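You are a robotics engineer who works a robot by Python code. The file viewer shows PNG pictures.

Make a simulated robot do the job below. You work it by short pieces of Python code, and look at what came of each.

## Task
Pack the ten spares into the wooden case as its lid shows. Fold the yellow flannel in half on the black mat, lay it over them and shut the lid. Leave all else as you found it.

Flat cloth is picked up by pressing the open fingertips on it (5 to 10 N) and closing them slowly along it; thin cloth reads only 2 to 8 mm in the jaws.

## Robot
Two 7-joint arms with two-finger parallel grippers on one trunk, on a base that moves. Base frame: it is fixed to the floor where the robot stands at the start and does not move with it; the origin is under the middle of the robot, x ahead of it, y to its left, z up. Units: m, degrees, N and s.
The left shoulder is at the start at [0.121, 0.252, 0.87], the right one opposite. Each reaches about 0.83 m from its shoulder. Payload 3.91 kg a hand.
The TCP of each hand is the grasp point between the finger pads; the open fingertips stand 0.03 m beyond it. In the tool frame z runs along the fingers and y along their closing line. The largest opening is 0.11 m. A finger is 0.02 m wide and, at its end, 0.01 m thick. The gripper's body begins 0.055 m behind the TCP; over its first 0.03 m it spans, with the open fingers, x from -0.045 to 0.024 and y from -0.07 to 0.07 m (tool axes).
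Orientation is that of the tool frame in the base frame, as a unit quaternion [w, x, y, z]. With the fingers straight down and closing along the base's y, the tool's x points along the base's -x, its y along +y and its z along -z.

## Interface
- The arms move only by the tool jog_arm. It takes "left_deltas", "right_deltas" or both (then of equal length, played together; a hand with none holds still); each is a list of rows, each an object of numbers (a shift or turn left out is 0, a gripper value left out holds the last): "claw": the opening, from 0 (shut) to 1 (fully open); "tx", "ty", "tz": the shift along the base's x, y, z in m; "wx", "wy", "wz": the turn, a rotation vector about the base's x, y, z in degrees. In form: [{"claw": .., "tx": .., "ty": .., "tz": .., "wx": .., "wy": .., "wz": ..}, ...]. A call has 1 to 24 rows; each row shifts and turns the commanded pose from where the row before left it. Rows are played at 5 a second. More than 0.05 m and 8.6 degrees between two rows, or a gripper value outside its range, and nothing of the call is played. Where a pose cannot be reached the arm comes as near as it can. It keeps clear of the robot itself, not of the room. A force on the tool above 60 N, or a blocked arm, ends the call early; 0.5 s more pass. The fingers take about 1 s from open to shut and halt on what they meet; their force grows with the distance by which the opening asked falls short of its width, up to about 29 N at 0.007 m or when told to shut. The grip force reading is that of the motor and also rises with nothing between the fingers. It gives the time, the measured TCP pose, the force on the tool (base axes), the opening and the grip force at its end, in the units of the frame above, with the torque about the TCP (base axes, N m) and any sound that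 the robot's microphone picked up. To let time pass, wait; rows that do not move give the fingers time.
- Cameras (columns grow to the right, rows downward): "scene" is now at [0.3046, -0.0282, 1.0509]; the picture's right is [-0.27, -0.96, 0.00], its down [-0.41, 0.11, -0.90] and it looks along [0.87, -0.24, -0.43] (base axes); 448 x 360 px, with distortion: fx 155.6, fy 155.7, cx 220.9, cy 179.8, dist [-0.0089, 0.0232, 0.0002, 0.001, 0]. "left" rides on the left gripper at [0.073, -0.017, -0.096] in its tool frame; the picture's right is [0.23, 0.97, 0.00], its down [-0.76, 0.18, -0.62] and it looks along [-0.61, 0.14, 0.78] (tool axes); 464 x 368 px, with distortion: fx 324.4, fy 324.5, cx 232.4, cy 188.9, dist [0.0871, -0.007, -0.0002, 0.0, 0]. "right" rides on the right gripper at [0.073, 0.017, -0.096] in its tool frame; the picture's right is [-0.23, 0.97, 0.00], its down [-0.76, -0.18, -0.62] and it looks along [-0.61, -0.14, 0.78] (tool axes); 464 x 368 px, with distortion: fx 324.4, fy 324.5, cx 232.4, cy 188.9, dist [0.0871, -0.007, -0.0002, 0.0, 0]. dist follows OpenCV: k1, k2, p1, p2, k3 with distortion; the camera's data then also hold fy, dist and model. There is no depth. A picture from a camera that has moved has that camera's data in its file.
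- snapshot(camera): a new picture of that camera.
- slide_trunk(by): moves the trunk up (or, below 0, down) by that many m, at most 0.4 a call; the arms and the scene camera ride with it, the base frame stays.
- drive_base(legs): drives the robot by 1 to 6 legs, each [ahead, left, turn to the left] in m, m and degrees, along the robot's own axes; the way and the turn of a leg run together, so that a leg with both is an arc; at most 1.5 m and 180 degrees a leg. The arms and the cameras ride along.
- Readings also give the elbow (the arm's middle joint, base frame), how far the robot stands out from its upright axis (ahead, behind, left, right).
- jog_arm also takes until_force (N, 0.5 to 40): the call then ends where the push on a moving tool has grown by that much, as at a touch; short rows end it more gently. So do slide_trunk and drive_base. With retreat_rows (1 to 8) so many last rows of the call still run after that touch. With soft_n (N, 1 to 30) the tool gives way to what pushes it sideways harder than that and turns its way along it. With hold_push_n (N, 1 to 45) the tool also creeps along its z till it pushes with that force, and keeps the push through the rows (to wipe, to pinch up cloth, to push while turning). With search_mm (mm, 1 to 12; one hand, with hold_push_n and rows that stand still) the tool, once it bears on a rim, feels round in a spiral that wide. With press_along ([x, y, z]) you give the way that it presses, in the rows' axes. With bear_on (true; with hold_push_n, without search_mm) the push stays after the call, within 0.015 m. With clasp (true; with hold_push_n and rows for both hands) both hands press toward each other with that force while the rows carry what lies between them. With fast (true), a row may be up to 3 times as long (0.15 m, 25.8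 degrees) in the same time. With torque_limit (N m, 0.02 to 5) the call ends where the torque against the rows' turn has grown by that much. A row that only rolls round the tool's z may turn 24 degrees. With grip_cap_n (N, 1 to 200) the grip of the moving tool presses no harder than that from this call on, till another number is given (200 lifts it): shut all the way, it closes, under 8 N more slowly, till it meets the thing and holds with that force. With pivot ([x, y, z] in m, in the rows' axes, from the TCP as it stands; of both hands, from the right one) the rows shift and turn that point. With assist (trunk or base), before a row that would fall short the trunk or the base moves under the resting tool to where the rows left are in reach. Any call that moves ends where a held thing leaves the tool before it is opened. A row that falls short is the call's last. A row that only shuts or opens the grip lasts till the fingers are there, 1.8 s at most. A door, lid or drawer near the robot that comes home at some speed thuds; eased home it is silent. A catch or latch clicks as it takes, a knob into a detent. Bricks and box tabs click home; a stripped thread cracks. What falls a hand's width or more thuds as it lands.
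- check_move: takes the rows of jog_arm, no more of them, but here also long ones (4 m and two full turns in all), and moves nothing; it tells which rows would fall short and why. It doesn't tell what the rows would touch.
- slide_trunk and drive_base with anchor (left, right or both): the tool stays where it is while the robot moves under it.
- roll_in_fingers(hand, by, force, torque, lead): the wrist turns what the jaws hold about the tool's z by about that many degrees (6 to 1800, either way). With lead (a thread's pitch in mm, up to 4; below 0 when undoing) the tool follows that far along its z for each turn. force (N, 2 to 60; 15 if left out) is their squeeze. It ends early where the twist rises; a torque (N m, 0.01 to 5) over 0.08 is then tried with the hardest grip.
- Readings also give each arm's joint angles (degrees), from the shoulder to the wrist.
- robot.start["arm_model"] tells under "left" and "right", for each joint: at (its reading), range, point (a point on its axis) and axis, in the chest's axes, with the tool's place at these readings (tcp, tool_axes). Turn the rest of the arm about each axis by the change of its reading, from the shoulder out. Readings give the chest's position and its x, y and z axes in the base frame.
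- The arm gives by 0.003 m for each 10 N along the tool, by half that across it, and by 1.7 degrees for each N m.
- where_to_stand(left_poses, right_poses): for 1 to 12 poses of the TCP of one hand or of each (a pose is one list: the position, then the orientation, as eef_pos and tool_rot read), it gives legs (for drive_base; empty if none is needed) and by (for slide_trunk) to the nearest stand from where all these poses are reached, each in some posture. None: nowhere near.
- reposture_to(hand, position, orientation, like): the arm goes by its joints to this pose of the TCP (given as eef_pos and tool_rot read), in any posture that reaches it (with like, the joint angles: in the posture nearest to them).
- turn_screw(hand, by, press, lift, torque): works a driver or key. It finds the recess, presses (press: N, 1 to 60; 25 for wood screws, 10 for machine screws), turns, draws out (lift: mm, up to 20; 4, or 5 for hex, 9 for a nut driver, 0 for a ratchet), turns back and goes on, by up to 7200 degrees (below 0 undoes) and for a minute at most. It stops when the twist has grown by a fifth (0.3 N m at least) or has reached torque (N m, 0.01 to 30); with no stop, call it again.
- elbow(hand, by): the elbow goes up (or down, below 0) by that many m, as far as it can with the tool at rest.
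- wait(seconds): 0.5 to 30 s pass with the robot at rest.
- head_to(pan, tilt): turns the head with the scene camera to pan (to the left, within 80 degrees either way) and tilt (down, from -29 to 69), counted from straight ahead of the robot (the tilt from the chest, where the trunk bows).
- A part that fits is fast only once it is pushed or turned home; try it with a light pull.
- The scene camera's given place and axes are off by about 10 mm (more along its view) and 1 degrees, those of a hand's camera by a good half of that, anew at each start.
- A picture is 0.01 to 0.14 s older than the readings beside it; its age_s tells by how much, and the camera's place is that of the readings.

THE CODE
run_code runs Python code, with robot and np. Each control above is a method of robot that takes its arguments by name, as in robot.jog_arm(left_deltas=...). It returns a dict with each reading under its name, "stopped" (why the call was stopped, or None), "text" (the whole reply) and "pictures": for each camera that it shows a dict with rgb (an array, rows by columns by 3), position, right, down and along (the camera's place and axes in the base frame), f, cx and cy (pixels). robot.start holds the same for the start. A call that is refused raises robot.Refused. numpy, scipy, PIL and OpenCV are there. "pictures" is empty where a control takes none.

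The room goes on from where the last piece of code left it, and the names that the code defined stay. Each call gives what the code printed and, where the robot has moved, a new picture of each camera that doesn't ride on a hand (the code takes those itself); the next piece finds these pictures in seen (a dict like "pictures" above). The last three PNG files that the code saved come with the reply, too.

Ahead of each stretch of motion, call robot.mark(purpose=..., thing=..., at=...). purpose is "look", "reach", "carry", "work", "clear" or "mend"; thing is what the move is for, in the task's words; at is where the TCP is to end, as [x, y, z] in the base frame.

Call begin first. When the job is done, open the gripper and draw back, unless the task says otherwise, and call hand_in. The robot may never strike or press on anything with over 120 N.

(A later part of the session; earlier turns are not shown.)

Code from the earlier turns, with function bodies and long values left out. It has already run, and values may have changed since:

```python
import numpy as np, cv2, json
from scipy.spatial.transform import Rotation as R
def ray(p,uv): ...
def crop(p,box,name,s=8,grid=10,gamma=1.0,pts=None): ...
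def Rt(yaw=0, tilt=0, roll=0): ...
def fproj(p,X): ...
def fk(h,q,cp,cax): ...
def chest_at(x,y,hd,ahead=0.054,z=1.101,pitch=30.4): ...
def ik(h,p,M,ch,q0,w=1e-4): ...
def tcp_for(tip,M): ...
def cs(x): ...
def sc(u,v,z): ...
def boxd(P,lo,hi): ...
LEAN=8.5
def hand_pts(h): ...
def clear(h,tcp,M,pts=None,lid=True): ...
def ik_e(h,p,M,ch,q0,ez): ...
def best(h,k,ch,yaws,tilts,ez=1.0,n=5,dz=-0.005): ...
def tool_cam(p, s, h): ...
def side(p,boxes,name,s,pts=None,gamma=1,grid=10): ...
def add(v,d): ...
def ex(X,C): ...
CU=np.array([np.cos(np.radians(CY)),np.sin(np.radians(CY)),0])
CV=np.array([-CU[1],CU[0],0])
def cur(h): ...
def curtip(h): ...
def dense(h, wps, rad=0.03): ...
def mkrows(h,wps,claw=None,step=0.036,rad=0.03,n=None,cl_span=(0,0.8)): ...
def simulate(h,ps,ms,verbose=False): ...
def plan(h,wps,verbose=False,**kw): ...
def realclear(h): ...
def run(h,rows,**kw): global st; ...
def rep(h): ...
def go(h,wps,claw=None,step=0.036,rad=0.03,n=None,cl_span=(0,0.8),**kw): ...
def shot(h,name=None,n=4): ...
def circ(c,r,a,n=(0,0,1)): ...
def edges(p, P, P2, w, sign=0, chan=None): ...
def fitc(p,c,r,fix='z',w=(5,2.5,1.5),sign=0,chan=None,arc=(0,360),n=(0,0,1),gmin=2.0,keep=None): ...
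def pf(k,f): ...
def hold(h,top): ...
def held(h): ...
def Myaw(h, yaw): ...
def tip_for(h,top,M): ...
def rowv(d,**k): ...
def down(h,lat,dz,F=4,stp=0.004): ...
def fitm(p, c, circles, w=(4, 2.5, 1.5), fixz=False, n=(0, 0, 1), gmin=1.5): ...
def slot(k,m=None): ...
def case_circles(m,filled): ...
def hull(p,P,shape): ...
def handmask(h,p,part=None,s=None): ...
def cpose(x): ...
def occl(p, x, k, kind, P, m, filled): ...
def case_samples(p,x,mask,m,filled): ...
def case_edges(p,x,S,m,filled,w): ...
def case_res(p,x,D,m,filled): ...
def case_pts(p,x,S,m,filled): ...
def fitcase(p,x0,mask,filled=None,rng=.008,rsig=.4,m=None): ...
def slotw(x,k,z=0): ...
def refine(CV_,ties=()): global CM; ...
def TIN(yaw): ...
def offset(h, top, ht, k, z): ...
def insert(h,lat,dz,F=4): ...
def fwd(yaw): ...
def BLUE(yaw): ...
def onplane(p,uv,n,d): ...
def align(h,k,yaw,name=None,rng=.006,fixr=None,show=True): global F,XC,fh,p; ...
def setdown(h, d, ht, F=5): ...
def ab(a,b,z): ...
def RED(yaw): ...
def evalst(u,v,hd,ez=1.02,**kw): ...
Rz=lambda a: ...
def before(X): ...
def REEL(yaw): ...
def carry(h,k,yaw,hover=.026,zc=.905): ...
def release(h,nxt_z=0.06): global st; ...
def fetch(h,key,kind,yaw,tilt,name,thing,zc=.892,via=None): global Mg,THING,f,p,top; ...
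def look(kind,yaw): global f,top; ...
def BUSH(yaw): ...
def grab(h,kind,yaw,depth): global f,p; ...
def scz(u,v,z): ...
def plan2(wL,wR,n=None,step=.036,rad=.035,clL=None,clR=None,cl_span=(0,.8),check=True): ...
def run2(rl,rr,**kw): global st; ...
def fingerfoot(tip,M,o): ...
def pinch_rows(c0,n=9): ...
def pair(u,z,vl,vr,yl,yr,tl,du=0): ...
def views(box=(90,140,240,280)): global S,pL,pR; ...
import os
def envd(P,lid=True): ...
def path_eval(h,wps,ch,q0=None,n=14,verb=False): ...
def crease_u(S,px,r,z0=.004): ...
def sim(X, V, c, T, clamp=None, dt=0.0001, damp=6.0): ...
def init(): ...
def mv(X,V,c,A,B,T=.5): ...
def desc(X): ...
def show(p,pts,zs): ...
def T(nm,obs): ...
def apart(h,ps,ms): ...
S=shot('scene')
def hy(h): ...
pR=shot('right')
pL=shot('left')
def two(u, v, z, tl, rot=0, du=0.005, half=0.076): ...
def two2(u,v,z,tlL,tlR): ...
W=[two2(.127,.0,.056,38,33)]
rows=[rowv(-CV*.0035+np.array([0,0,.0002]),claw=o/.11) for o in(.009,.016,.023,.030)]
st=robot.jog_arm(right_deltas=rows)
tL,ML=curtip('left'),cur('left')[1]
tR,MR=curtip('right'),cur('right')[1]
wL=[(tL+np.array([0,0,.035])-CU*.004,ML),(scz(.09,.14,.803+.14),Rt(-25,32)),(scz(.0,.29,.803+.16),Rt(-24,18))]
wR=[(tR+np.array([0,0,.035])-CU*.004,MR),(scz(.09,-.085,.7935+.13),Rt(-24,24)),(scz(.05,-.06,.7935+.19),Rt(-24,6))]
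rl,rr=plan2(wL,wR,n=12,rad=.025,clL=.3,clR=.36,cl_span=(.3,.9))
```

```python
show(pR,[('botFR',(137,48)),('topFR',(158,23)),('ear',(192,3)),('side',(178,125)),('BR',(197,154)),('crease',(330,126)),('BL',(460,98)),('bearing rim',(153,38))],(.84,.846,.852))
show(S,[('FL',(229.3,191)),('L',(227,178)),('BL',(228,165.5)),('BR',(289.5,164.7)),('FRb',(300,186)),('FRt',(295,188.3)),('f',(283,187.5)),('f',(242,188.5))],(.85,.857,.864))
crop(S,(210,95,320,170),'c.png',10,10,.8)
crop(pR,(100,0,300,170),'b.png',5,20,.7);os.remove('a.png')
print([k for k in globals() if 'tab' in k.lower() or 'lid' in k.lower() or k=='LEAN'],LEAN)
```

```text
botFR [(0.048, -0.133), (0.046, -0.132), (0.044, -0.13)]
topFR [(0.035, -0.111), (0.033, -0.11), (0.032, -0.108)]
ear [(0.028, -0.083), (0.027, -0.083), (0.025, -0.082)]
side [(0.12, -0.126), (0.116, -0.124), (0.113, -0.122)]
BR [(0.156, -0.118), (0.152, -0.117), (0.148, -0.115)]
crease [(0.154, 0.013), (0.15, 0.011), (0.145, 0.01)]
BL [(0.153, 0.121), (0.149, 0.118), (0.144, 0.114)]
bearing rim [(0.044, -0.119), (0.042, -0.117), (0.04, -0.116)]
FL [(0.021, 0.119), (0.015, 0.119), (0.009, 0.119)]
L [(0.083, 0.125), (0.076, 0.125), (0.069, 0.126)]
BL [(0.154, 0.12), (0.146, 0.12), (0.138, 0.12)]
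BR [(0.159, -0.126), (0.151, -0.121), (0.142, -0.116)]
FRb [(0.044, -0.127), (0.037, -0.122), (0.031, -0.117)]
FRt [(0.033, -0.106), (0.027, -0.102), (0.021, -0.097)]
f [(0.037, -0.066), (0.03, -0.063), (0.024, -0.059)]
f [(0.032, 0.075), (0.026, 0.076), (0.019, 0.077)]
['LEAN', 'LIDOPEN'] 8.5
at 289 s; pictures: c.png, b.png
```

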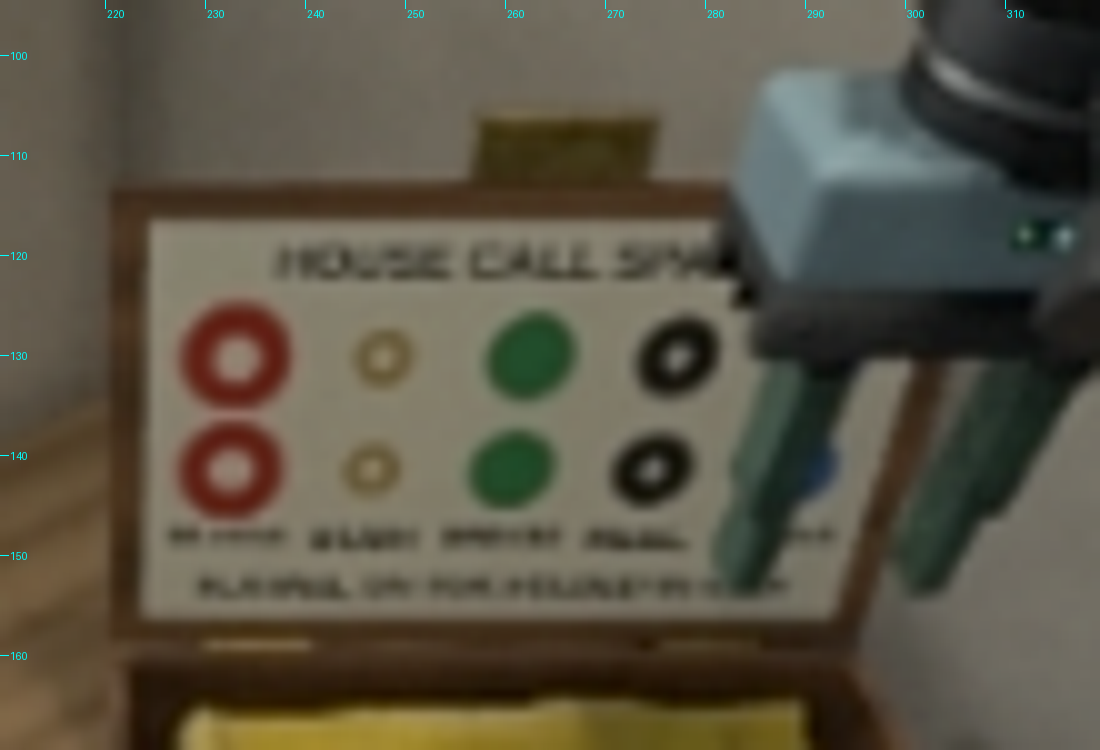

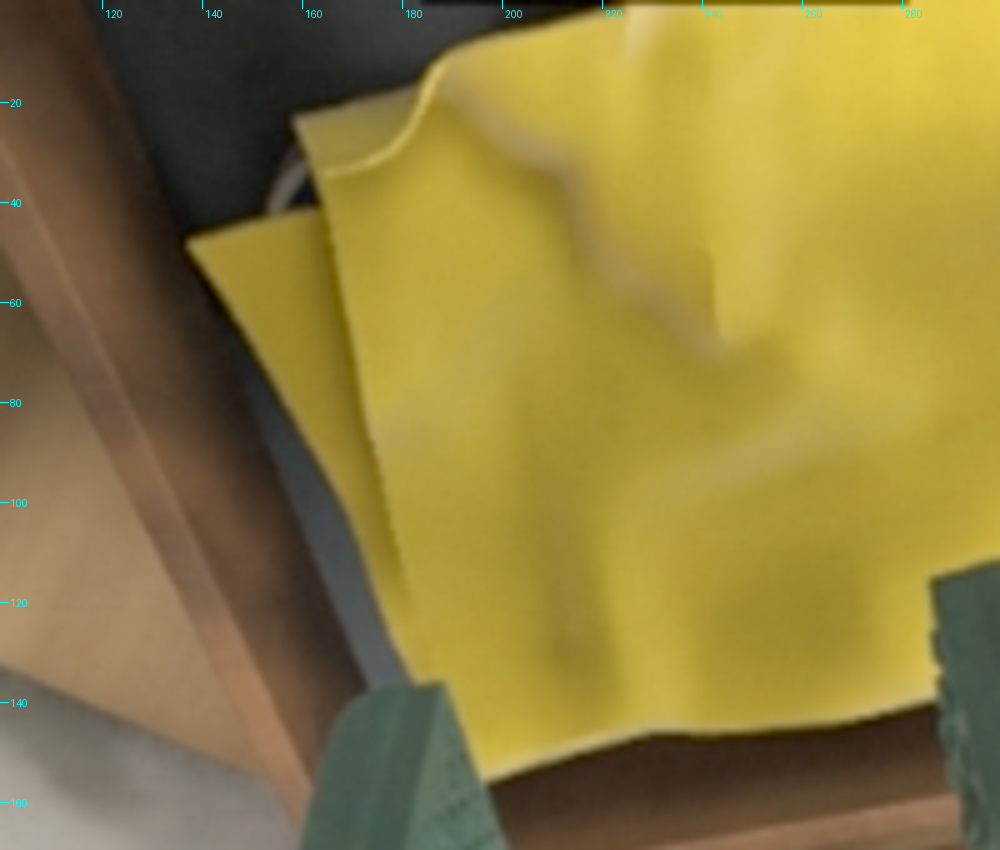

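```python
def onlid(p,px,off=0.,dz=0.):
    o=cs(np.array(p['position']))[0];d=cs(np.array(p['position'])+ray(p,px)[0])[0]-o
    s,c=np.sin(np.radians(LEAN)),np.cos(np.radians(LEAN));n=np.array([c,0,-s]);h=np.array([.174,0,.061+dz])
    X=o+d*((h+n*off-o)@n)/(d@n);return X.round(4),round(float((X-h)@np.array([s,0,c])),4)
for nm,px in(('tabTL',(257.7,106.3)),('tabTR',(275.2,106.3)),('tabBL',(256.5,112.7)),('lidTL',(220.5,113.2)),('lidBL',(220.5,158.3))):
    print(nm,onlid(S,px),onlid(S,px,.008))
def Mr(r):
    s,c=np.sin(np.radians(r)),np.cos(np.radians(r));Z=np.array([0,0,1.])
    z=s*CU-c*Z;x=CV.copy();return np.c_[x,np.cross(z,x),z]
print(CV,np.linalg.det(Mr(25)))
ch=(np.array(st['chest position']),np.array(st['chest axes']))
q=np.array(st['right_joint angles'])+np.array([0,0,0,0,0,0,90.])
for th,r in((98.5,28),(85,30),(70,33),(50,38),(30,43),(15,46),(0,48)):
    t=np.radians(th);tip=scz(.174-.197*np.cos(t),-.004,.855+.197*np.sin(t))
    M=Mr(r);p=tcp_for(tip,M);q,e,pts=ik('right',p,M,ch,q);print(th,r,round(e,4),q.round(0),clear('right',p,M,pts,False))
```

```text
tabTL (array([0.2031, 0.0274, 0.2557]), 0.1968) (array([0.2108, 0.0257, 0.2529]), 0.1952)
tabTR (array([ 0.203 , -0.0292,  0.2553]), 0.1965) (array([ 0.2107, -0.0317,  0.2525]), 0.1949)
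tabBL (array([0.2002, 0.0287, 0.2363]), 0.1772) (array([0.2078, 0.027 , 0.2332]), 0.1754)
lidTL (array([0.2   , 0.1484, 0.2353]), 0.1762) (array([0.2077, 0.1485, 0.2322]), 0.1743)
lidBL (array([0.1749, 0.1495, 0.0671]), 0.0062) (array([0.1822, 0.1496, 0.0616]), 0.0018)
[0.4134 0.9106 0.    ] 0.9999999999999999
98.5 28 0.0 [134.  24. -87.  60.  78. -82. 132.] {'hand': ('w2', 0.054), 'upper': ('w2', 0.134), 'fore': ('w2', 0.119)}
85 30 0.0 [135.  32. -87.  79.  76. -84. 143.] {'hand': ('w2', 0.089), 'upper': ('w2', 0.113), 'fore': ('w2', 0.113)}
70 33 0.0 [135.  39. -88.  96.  73. -85. 154.] {'hand': ('w2', 0.129), 'upper': ('w2', 0.099), 'fore': ('w2', 0.099)}
50 38 0.0 [132.  45. -89. 116.  65. -86. 167.] {'hand': ('case', 0.176), 'upper': ('w2', 0.088), 'fore': ('w2', 0.088)}
30 43 0.0 [111.  47. -75. 130.  47. -96. 172.] {'hand': ('case', 0.148), 'upper': ('w2', 0.083), 'fore': ('w2', 0.083)}
15 46 0.0 [ 96.  46. -72. 135.  32. -99. 172.] {'hand': ('tab', 0.105), 'upper': ('w2', 0.093), 'fore': ('w2', 0.093)}
0 48 0.0 [ 86.  46. -73. 135.  19. -96. 172.] {'hand': ('tab', 0.05), 'upper': ('tab', 0.081), 'fore': ('tab', 0.081)}
at 289 s; pictures: none, as the robot has not moved
```

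```python
def Mr(r):
    s,c=np.sin(np.radians(r)),np.cos(np.radians(r));Z=np.array([0,0,1.])
    z=s*CU-c*Z;x=-CV;return np.c_[x,np.cross(z,x),z]
q=np.array(st['right_joint angles'])-np.array([0,0,0,0,0,0,90.])
for th,r in((98.5,28),(85,30),(70,33),(50,38),(30,43),(15,46),(0,48)):
    t=np.radians(th);tip=scz(.174-.197*np.cos(t),-.004,.855+.197*np.sin(t))
    M=Mr(r);p=tcp_for(tip,M);q,e,pts=ik('right',p,M,ch,q);print(th,r,round(e,4),q.round(0),clear('right',p,M,pts,False))
M=Mr(28);tabtop=scz(.209,-.004,.7935+.254)
wR=[(scz(.10,-.03,.7935+.27),R.from_rotvec([0,0,np.radians(-35)]).as_matrix()@Mr(18)),(tabtop-M[:,2]*.032+np.array([0,0,.006]),M)]
rows=plan('right',wR,claw=.42,rad=.04)
```

```text
98.5 28 0.0 [134.  24. -87.  60.  78. -82. -48.] {'hand': ('w2', 0.069), 'upper': ('w2', 0.134), 'fore': ('w2', 0.119)}
85 30 0.0 [135.  32. -87.  79.  76. -84. -37.] {'hand': ('w2', 0.104), 'upper': ('w2', 0.113), 'fore': ('w2', 0.113)}
70 33 0.0 [135.  39. -88.  96.  73. -85. -26.] {'hand': ('w2', 0.144), 'upper': ('w2', 0.099), 'fore': ('w2', 0.099)}
50 38 0.0 [132.  45. -89. 116.  65. -86. -13.] {'hand': ('case', 0.176), 'upper': ('w2', 0.088), 'fore': ('w2', 0.088)}
30 43 0.0 [126.  48. -93. 130.  51. -88.  -0.] {'hand': ('case', 0.148), 'upper': ('w2', 0.082), 'fore': ('w2', 0.082)}
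15 46 0.0 [120.  48. -98. 135.  39. -88.   6.] {'hand': ('tab', 0.105), 'upper': ('w2', 0.081), 'fore': ('w2', 0.081)}
0 48 0.0 [ 114.   47. -103.  135.   27.  -88.   11.] {'hand': ('tab', 0.05), 'upper': ('w2', 0.083), 'fore': ('w2', 0.083)}
rows 15 {'hand': ('w2', 0.075, 15), 'upper': ('w2', 0.089, 0), 'fore': ('w2', 0.089, 0), 'fing': ('ltab', 0.019, 15)} [137.  24. -87.  60.  80. -85. -48.] [ 0.394 -0.272  1.187]
every row is in reach
at 289 s; pictures: scene
```

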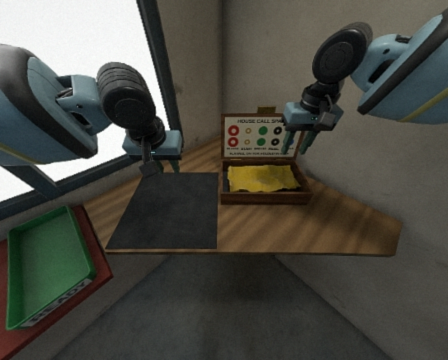

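```python
robot.mark(purpose='reach',thing='lid',at=[float(x) for x in tcp_for(tabtop+M[:,2]*.014,M)])
run('right',rows);print(cs(curtip('right')))
pR=shot('right');S=shot('scene')
P=[scz(u,v,.7935+z) for u,z in((.203,.2555),(.2,.2355),(.211,.253),(.208,.233)) for v in(-.032,.024)]
crop(pR,(0,0,464,300),'b.png',2,20,.8,pts=fproj(pR,np.array(P)));crop(S,(210,60,320,170),'c.png',8,10,.8)
```

```text
t 292.8 stop None tip [ 0.7761 -0.2456  1.0816] F [-0.7, -0.4, -0.8] open 0.0468 0.1 q [136.9, 23.9, -86.4, 59.9, 79.1, -85.6, -48.3] elb [0.3949, -0.2719, 1.1851] chest [0.2035, 0.1692, 1.1027]
    {'hand': ('w2', 0.075), 'upper': ('w2', 0.138), 'fore': ('w2', 0.126)} {"right joints allow a turn about the tool's z of": [220.0, -120.0]}
[[ 0.1941 -0.0036  0.2786]]
at 293 s; pictures: scene, b.png, c.png
```

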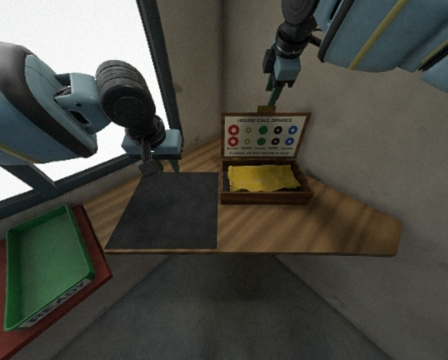

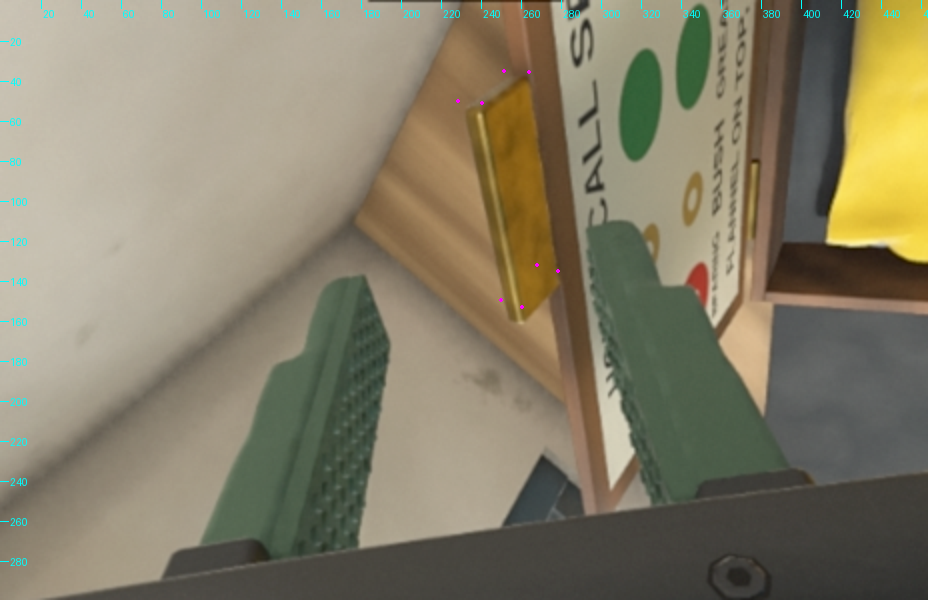

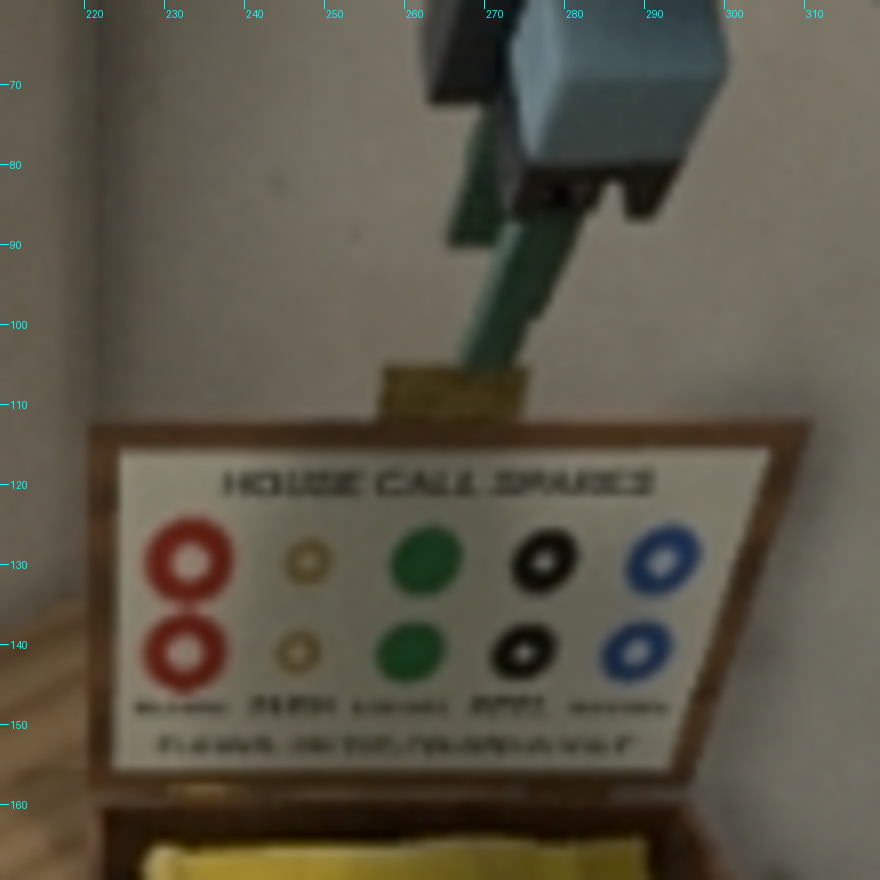

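```python
HU,HZ=.1765,.7935+.061
def fork(thf,rad,r,o):
    t=np.radians(thf);M=Mr(r);N=scz(HU-rad*np.cos(t),-.004,HZ+rad*np.sin(t))
    return N-M[:,1]*o/2,M
def rows_from(poses,ops,h='right'):
    p0,M0=cur(h);rows=[]
    for (tip,M),o in zip(poses,ops):
        p=tcp_for(tip,M);dw=np.degrees(R.from_matrix(M@M0.T).as_rotvec())
        rows.append(dict(zip(('tx','ty','tz','wx','wy','wz'),map(float,np.r_[p-p0,dw])),claw=float(o/.11)));p0,M0=p,M
    return rows
t_in,M_in=fork(95.8,.170,19,.030);print(cs(t_in))
poses=[(curtip('right')*.6+.4*(t_in-M_in[:,2]*.035),Mr(25)),(t_in-M_in[:,2]*.032,Mr(21)),(t_in-M_in[:,2]*.02,M_in),(t_in-M_in[:,2]*.008,M_in),(t_in,M_in)]
rows=rows_from(poses,[.044,.040,.036,.032,.030])
ps=[tcp_for(*p) for p in poses];print(simulate('right',ps,[p[1] for p in poses])[:2]);print(robot.check_move(right_deltas=rows)['text'])
robot.mark(purpose='reach',thing='lid',at=[float(x) for x in ps[-1]])
run('right',rows);print(cs(curtip('right')))
pR=shot('right');crop(pR,(60,0,410,260),'b.png',3,20,.8)
```

```text
[[ 0.2079 -0.004   0.2255]]
({'hand': ('ltab', 0.05, 4), 'upper': ('w2', 0.143, 0), 'fore': ('w2', 0.093, 4), 'fing': ('ltab', -0.005, 3)}, array([133.,  17., -87.,  43.,  83., -87., -58.]))
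every row is in reach
t 294.3 stop None tip [ 0.7885 -0.2518  1.0283] F [-0.3, -0.5, 0.0] open 0.0317 0.1 q [132.2, 16.4, -85.6, 42.6, 81.9, -87.8, -57.8] elb [0.4249, -0.2381, 1.163] chest [0.2034, 0.1692, 1.1027]
    {'hand': ('ltab', 0.049), 'upper': ('w2', 0.159), 'fore': ('w2', 0.093)} {"right joints allow a turn about the tool's z of": [230.0, -110.0]}
[[ 0.2079 -0.0042  0.2253]]
at 294 s; pictures: scene, b.png
```

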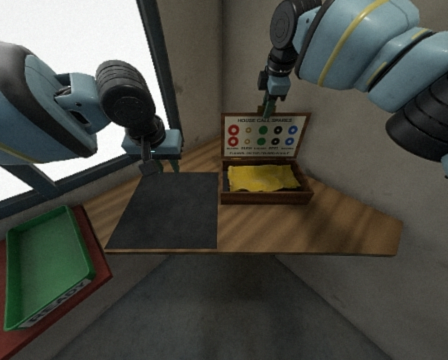

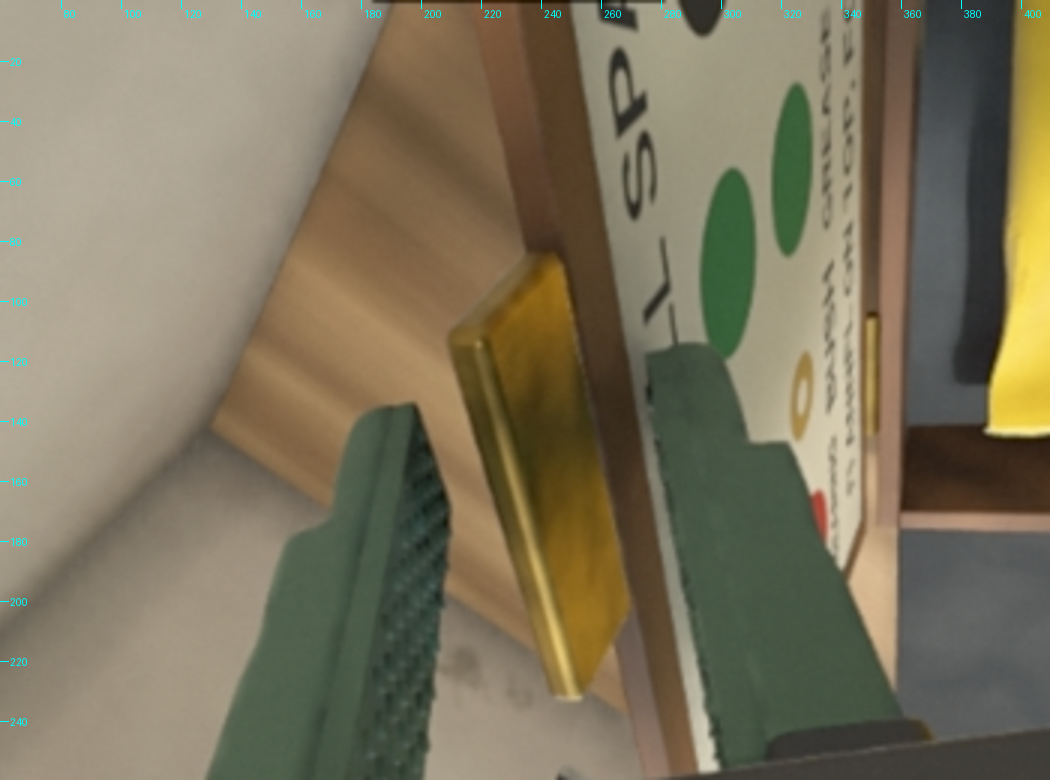

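```python
th=[94,91,87.5,84,80.5,77];poses=[fork(t,.170+.005*(95.8-t)/19,19+4*(95.8-t)/19,o) for t,o in zip(th,[.029,.026,.025,.024,.024,.024])]
rows=rows_from(poses,[.029,.026,.025,.024,.024,.024])
robot.mark(purpose='work',thing='lid',at=[float(x) for x in tcp_for(*fork(-3,.187,45,.036))])
run('right',rows,until_force=20);print(cs(curtip('right')))
pR=shot('right');crop(pR,(60,0,410,260),'b.png',3,20,.8);S=shot('scene');crop(S,(200,80,330,215),'c.png',7,10,.8)
```

```text
t 297.2 stop None tip [ 0.7347 -0.2265  1.0293] F [0.0, -0.5, -0.5] open 0.0227 0.3 q [133.7, 30.1, -87.2, 74.2, 80.9, -87.6, -39.8] elb [0.377, -0.3009, 1.163] chest [0.2033, 0.1693, 1.1018]
    {'hand': ('ltab', 0.075), 'upper': ('w2', 0.117), 'fore': ('w2', 0.117)} {"right joints allow a turn about the tool's z of": [210.0, -130.0]}
[[ 0.1485 -0.0034  0.2263]]
at 297 s; pictures: scene, b.png, c.png
```

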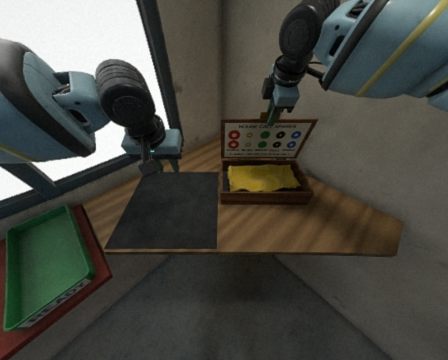

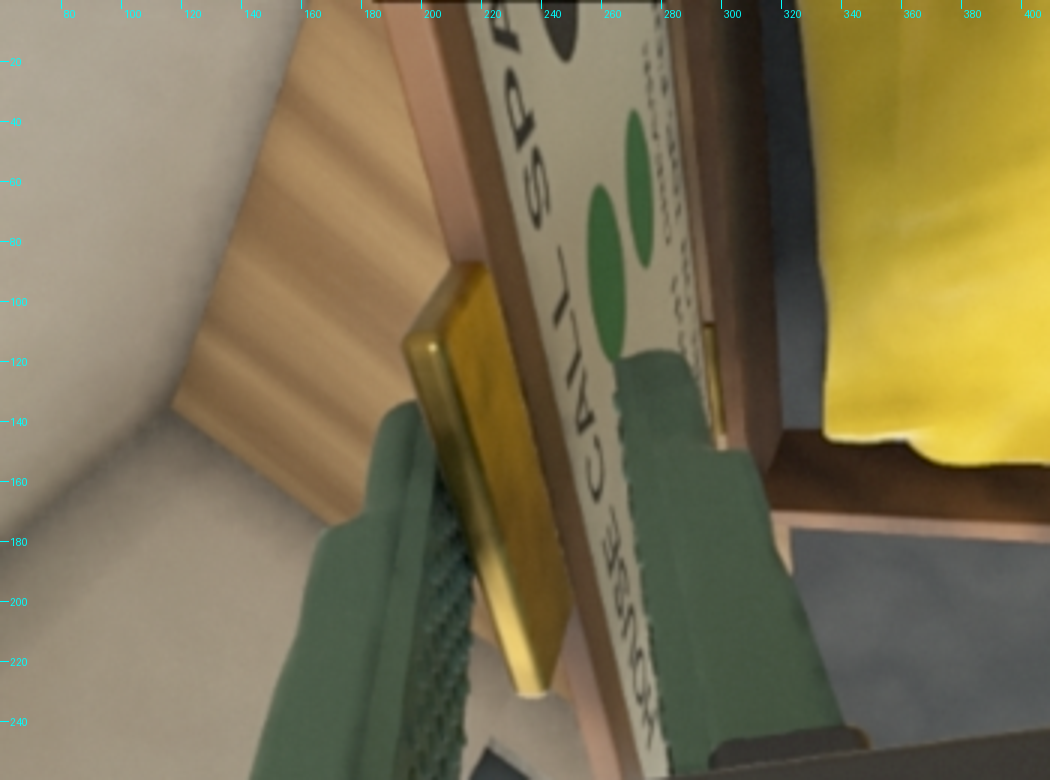

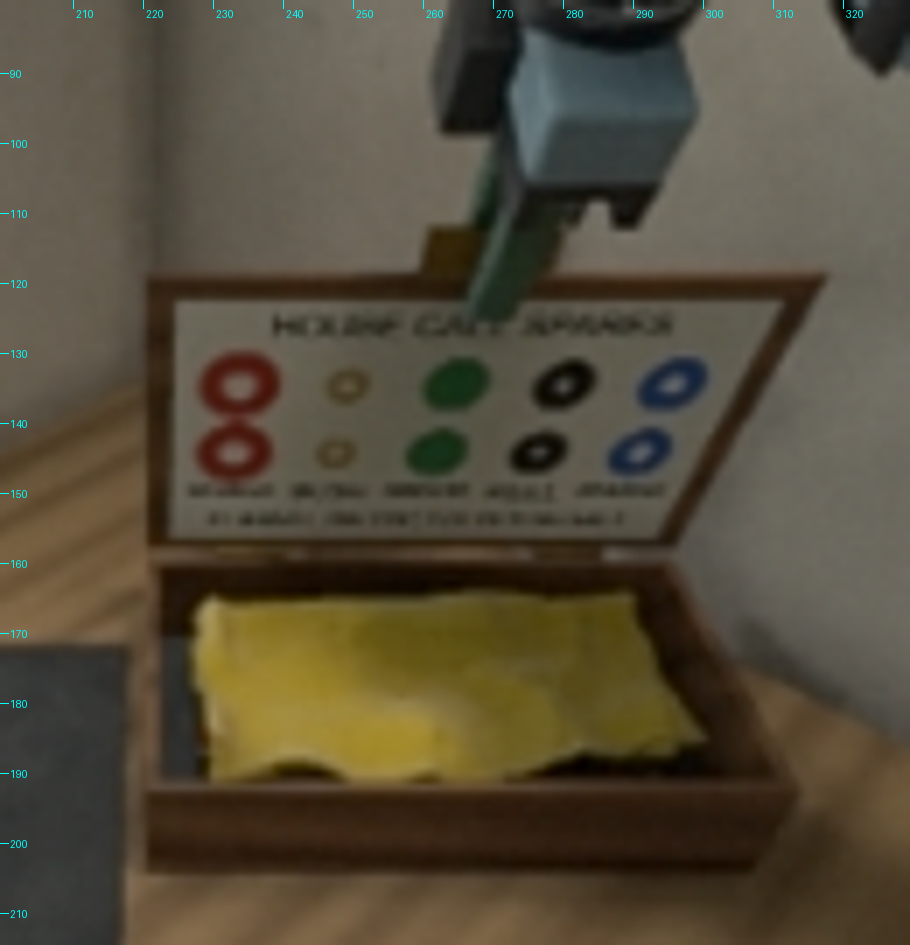

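```python
th=[74,69,63,57,51,45,39,33,27.5,22,17,13,11]
rad=np.interp(th,[10,45,77],[.185,.183,.175]);rol=np.interp(th,[0,77],[45,23]);ops=np.interp(th,[10,40,77],[.03,.024,.024])
poses=[fork(*a) for a in zip(th,rad,rol,ops)];rows=rows_from(poses,ops)
LIDOPEN=False
print(simulate('right',[tcp_for(*p) for p in poses],[p[1] for p in poses]) if False else '',robot.check_move(right_deltas=rows)['text'])
run('right',rows);print(cs(curtip('right')))
pR=shot('right');crop(pR,(0,0,464,300),'b.png',2,20,.8);S=shot('scene');crop(S,(200,120,340,230),'c.png',7,10,.8)
```

```text
every row is in reach
t 300.3 stop None tip [ 0.6044 -0.1679  0.8999] F [-1.4, -0.4, -1.2] open 0.0292 0.5 q [122.1, 47.4, -98.0, 128.7, 44.3, -83.9, 1.9] elb [0.305, -0.366, 1.0959] chest [0.2032, 0.1694, 1.1025]
    {'hand': ('tab', 0.105), 'upper': ('w2', 0.081), 'fore': ('w2', 0.081)} {"right joints allow a turn about the tool's z of": [260.0, -200.0]}
[[ 0.0056 -0.0039  0.0969]]
at 300 s; pictures: scene, b.png, c.png
```

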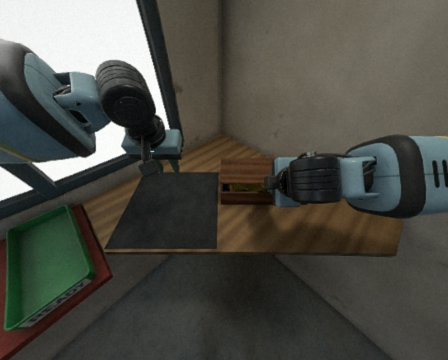

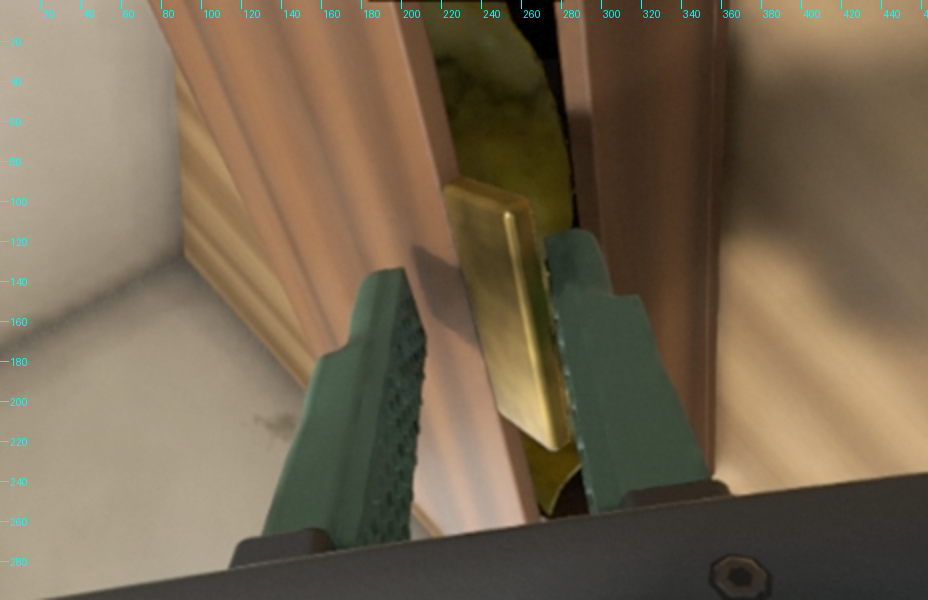

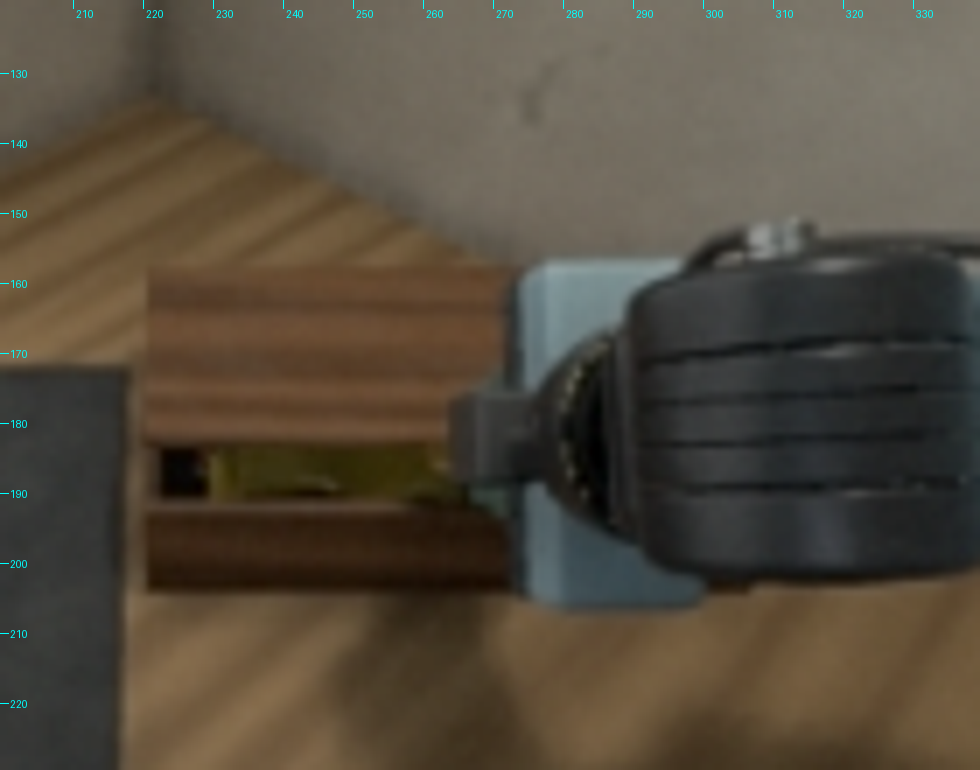

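```python
th=[8.5,6,3.5,1.5,-.5,-2.5,-4,-5.5,-7,-8.5]
rad=np.interp(th,[-9,0,10],[.188,.186,.185]);rol=np.interp(th,[0,77],[45,23]);ops=np.interp(th,[-2,10],[.034,.03])
poses=[fork(*a) for a in zip(th,rad,rol,ops)];rows=rows_from(poses,ops)
print(robot.check_move(right_deltas=rows)['text'])
robot.mark(purpose='work',thing='lid',at=[float(x) for x in tcp_for(*poses[-3])])
run('right',rows,until_force=8);print(cs(curtip('right')));print([l for l in st['text'].split('\n') if 'sound' in l.lower() or 'stop' in l.lower() or 'heard' in l.lower()])
pR=shot('right');crop(pR,(0,0,464,300),'b.png',2,20,.8);S=shot('scene');crop(S,(200,130,340,230),'c.png',7,10,.8)
```

```text
every row is in reach
t 303.1 stop stopped in row 9 (right hand): the force on the tool changed by as much as was asked; the commanded pose now lies on the row's line, as far along as the tool got tip [ 0.6019 -0.167   0.8573] F [0.1, -1.2, 0.7] open 0.0324 1.1 q [116.9, 46.7, -102.3, 129.0, 33.3, -83.0, 7.2] elb [0.3078, -0.3637, 1.0709] chest [0.2032, 0.1695, 1.1024]
    {'hand': ('tab', 0.057), 'upper': ('w2', 0.083), 'fore': ('w2', 0.083)} {"right joints allow a turn about the tool's z of": [260.0, -210.0], 'heard': 'thud', 'stopped in row 9 (right hand)': "the force on the tool changed by as much as was asked; the commanded pose now lies on the row's line, as far along as the tool got"}
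[[ 0.003  -0.0041  0.0543]]
['heard: thud', "stopped in row 9 (right hand): the force on the tool changed by as much as was asked; the commanded pose now lies on the row's line, as far along as the tool got"]
at 303 s; pictures: scene, b.png, c.png
```

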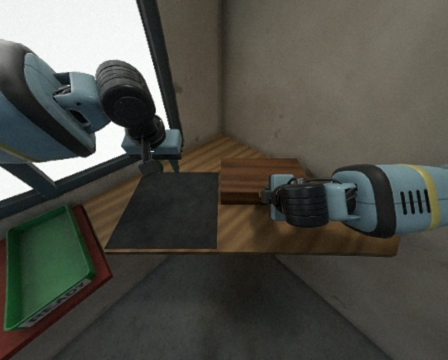

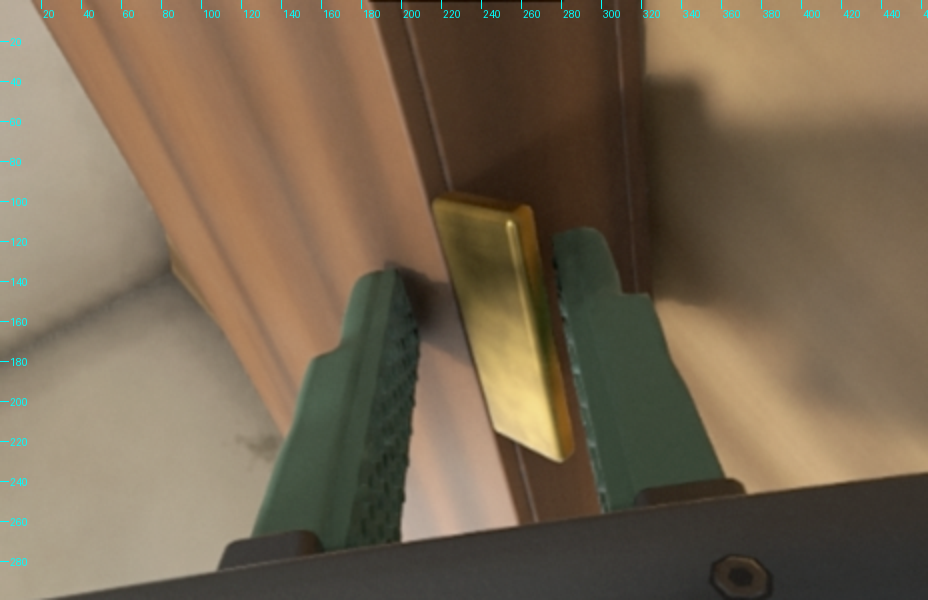

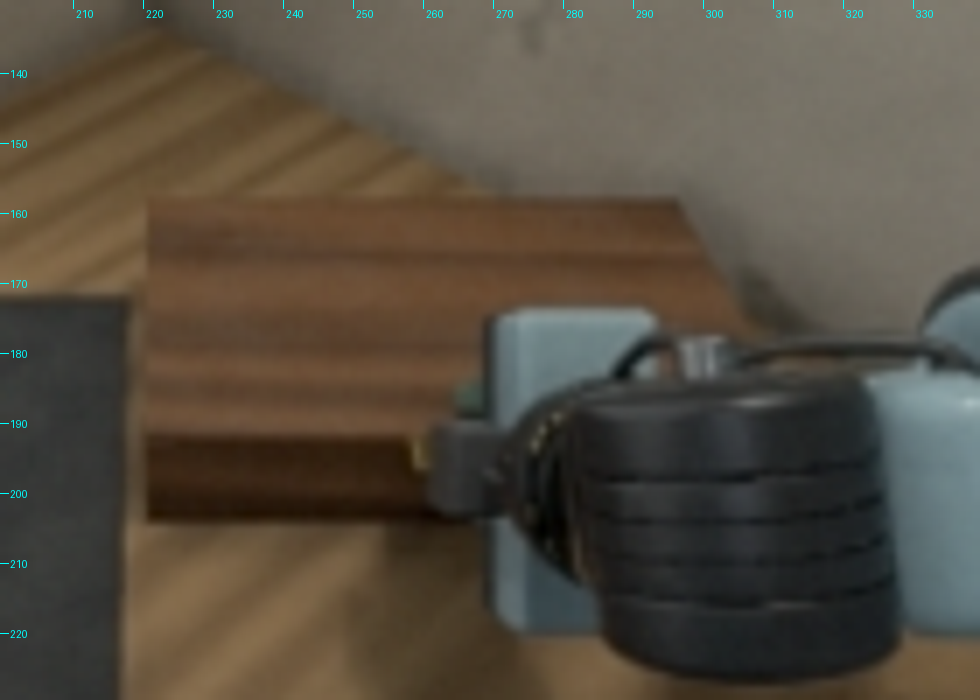

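```python
t0,M0=curtip('right'),cur('right')[1]
wR=[(t0-M0[:,2]*.04,M0),(scz(-.05,-.06,.7935+.15),Mr(25)),(scz(-.055,-.12,.7935+.20),Mr(12))]
rows=plan('right',wR,claw=.7,rad=.015,cl_span=(0.05,.8))
robot.mark(purpose='clear',thing='lid',at=[float(x) for x in tcp_for(*wR[-1])])
run('right',rows);print([l for l in st['text'].split('\n') if 'heard' in l.lower()])
pR=shot('right');pL=shot('left');S=shot('scene')
crop(pR,(0,0,464,300),'b.png',2,20,.8);crop(S,(90,130,340,260),'c.png',4,10,.8);crop(pL,(0,0,464,300),'a.png',2,20,.8)
```

```text
rows 8 {'hand': ('tab', 0.058, 0), 'upper': ('w2', 0.078, 3), 'fore': ('w2', 0.078, 3), 'fing': ('w2', 0.173, 8)} [135.  64. -86. 120.  94. -96. -28.] [ 0.211 -0.399  1.139]
every row is in reach
t 305.2 stop None tip [ 0.4999 -0.2485  0.9931] F [-0.2, -0.3, -0.5] open 0.0774 0.0 q [134.6, 64.1, -85.6, 120.3, 93.7, -96.0, -27.9] elb [0.209, -0.3992, 1.1391] chest [0.2031, 0.1694, 1.1038]
    {'hand': ('w2', 0.145), 'upper': ('w2', 0.085), 'fore': ('w2', 0.085)} {"right joints allow a turn about the tool's z of": [200.0, -140.0]}
[]
at 305 s; pictures: scene, b.png, c.png, a.png
```

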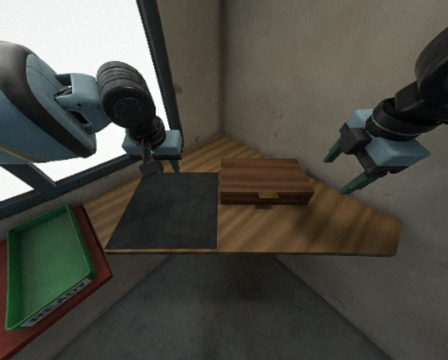

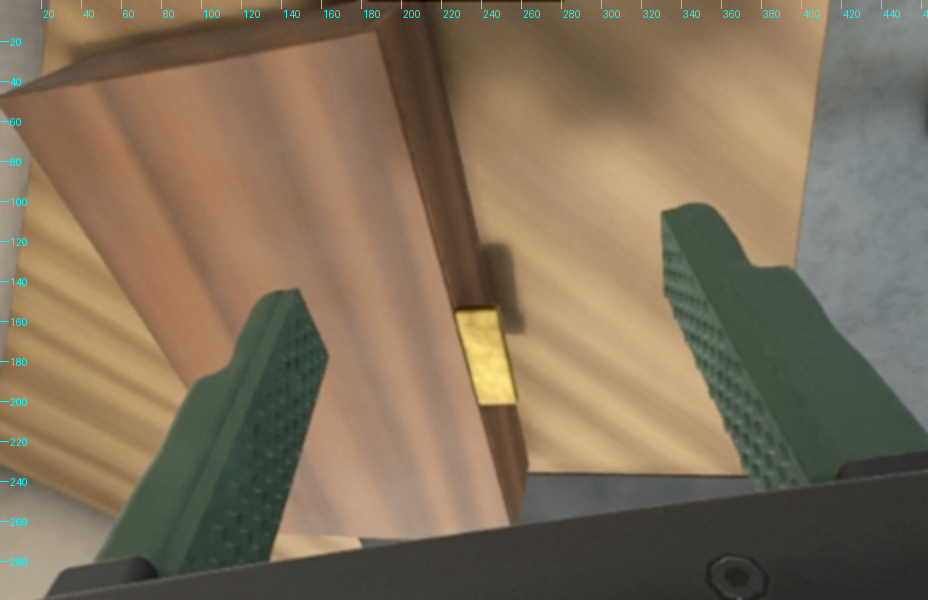

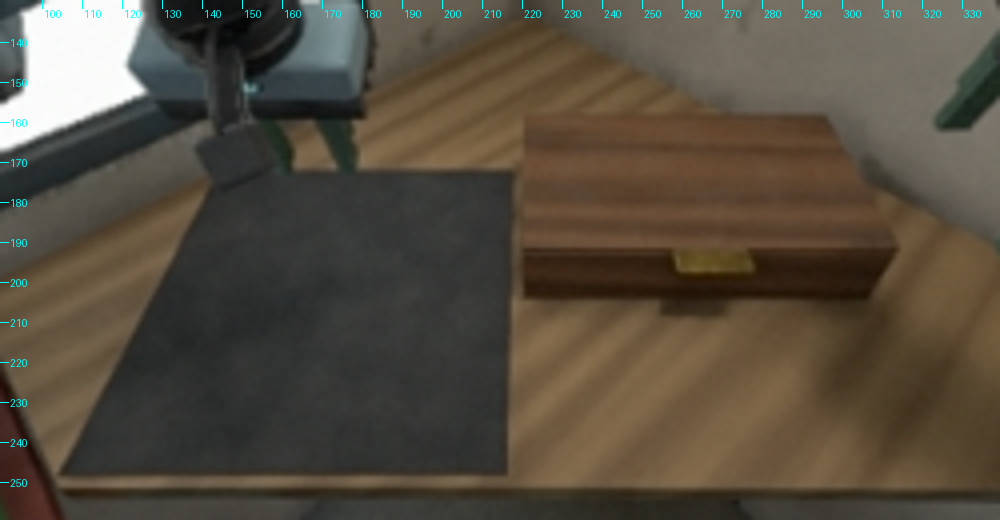

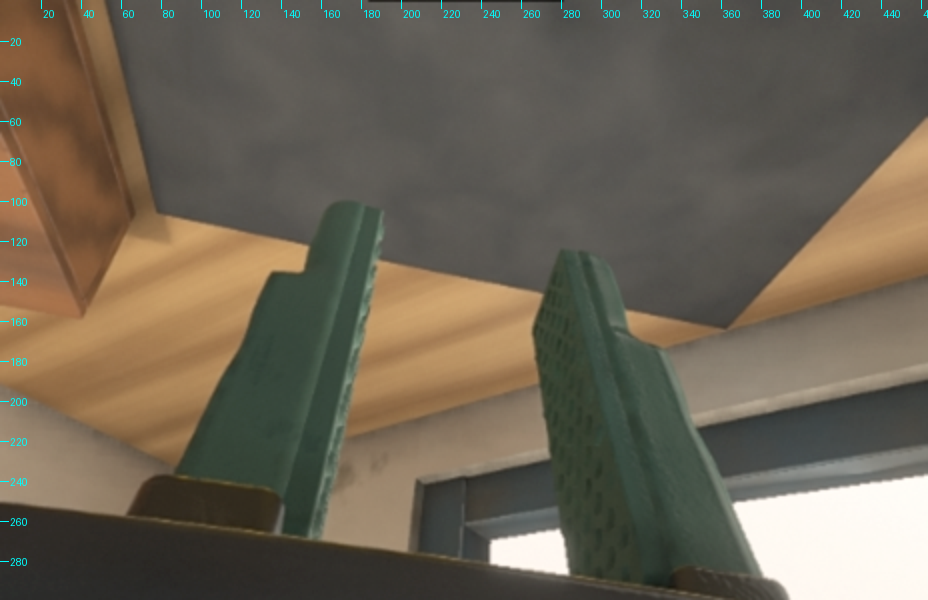

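```python
crop(pR,(150,0,290,270),'b.png',4,20,.55);crop(pL,(0,0,100,170),'a.png',6,20,.6);crop(S,(212,150,322,212),'c.png',10,10,.55)
print(st['left_opening'],st['right_opening'],cs(curtip('left')),cs(curtip('right')))
```

```text
0.0331 0.0774 [[0.0004 0.2899 0.1602]] [[-0.0562 -0.1204  0.1901]]
at 305 s; pictures: b.png, a.png, c.png
```

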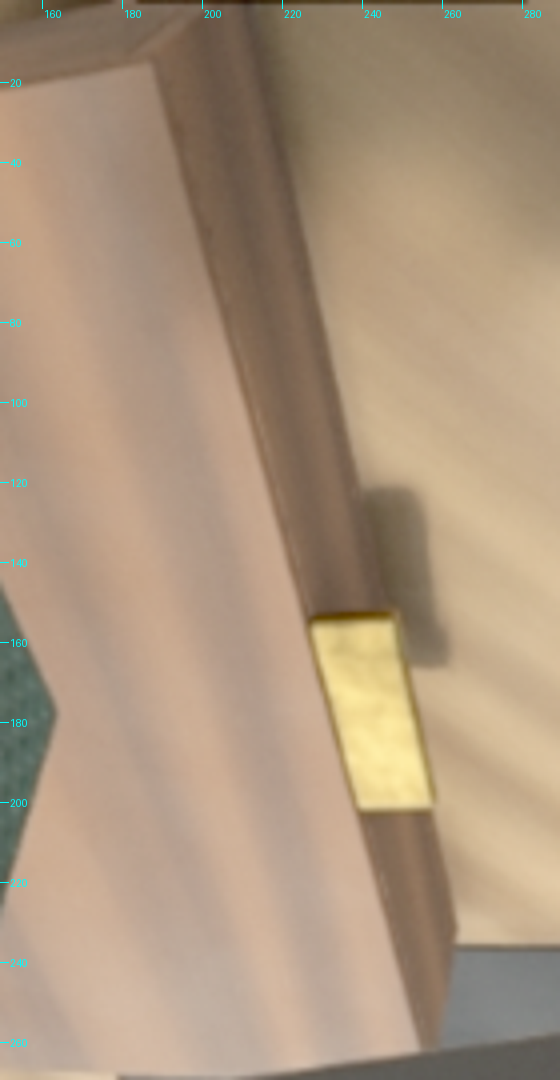

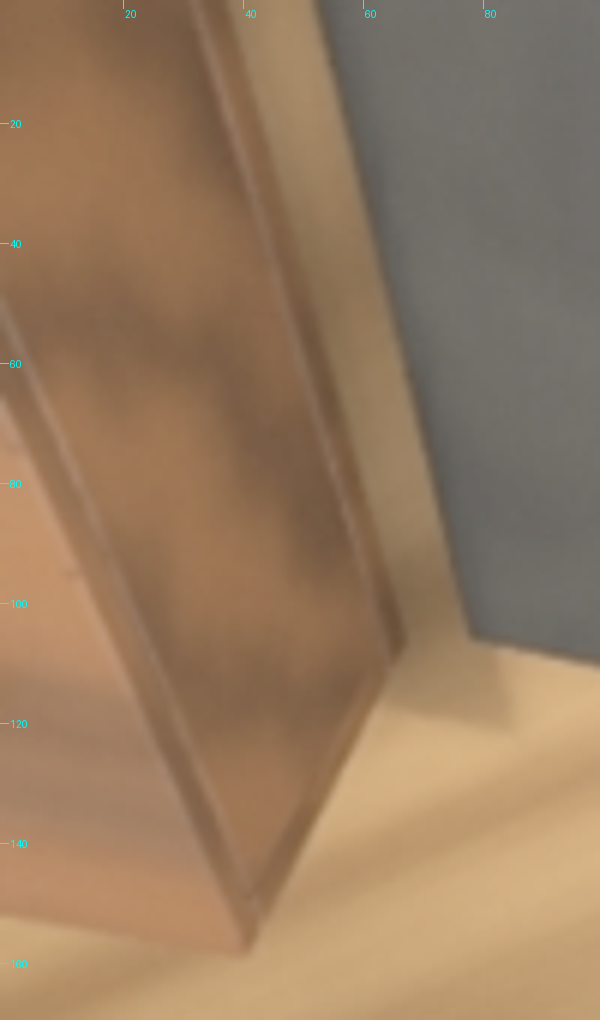

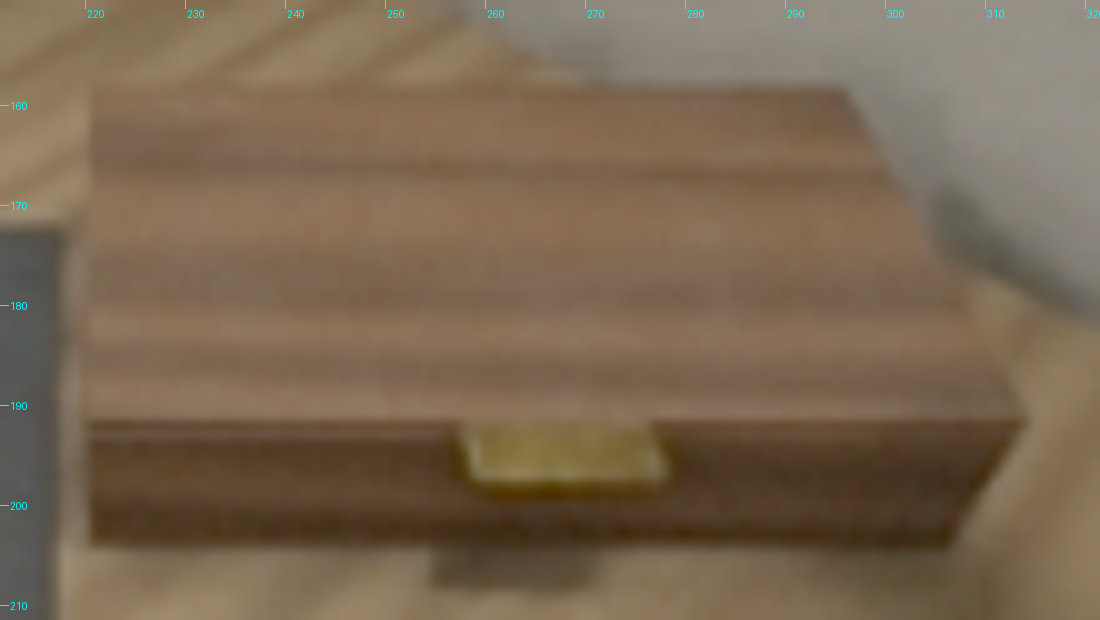

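Request:
hand_in()

```text
Handed in.
```

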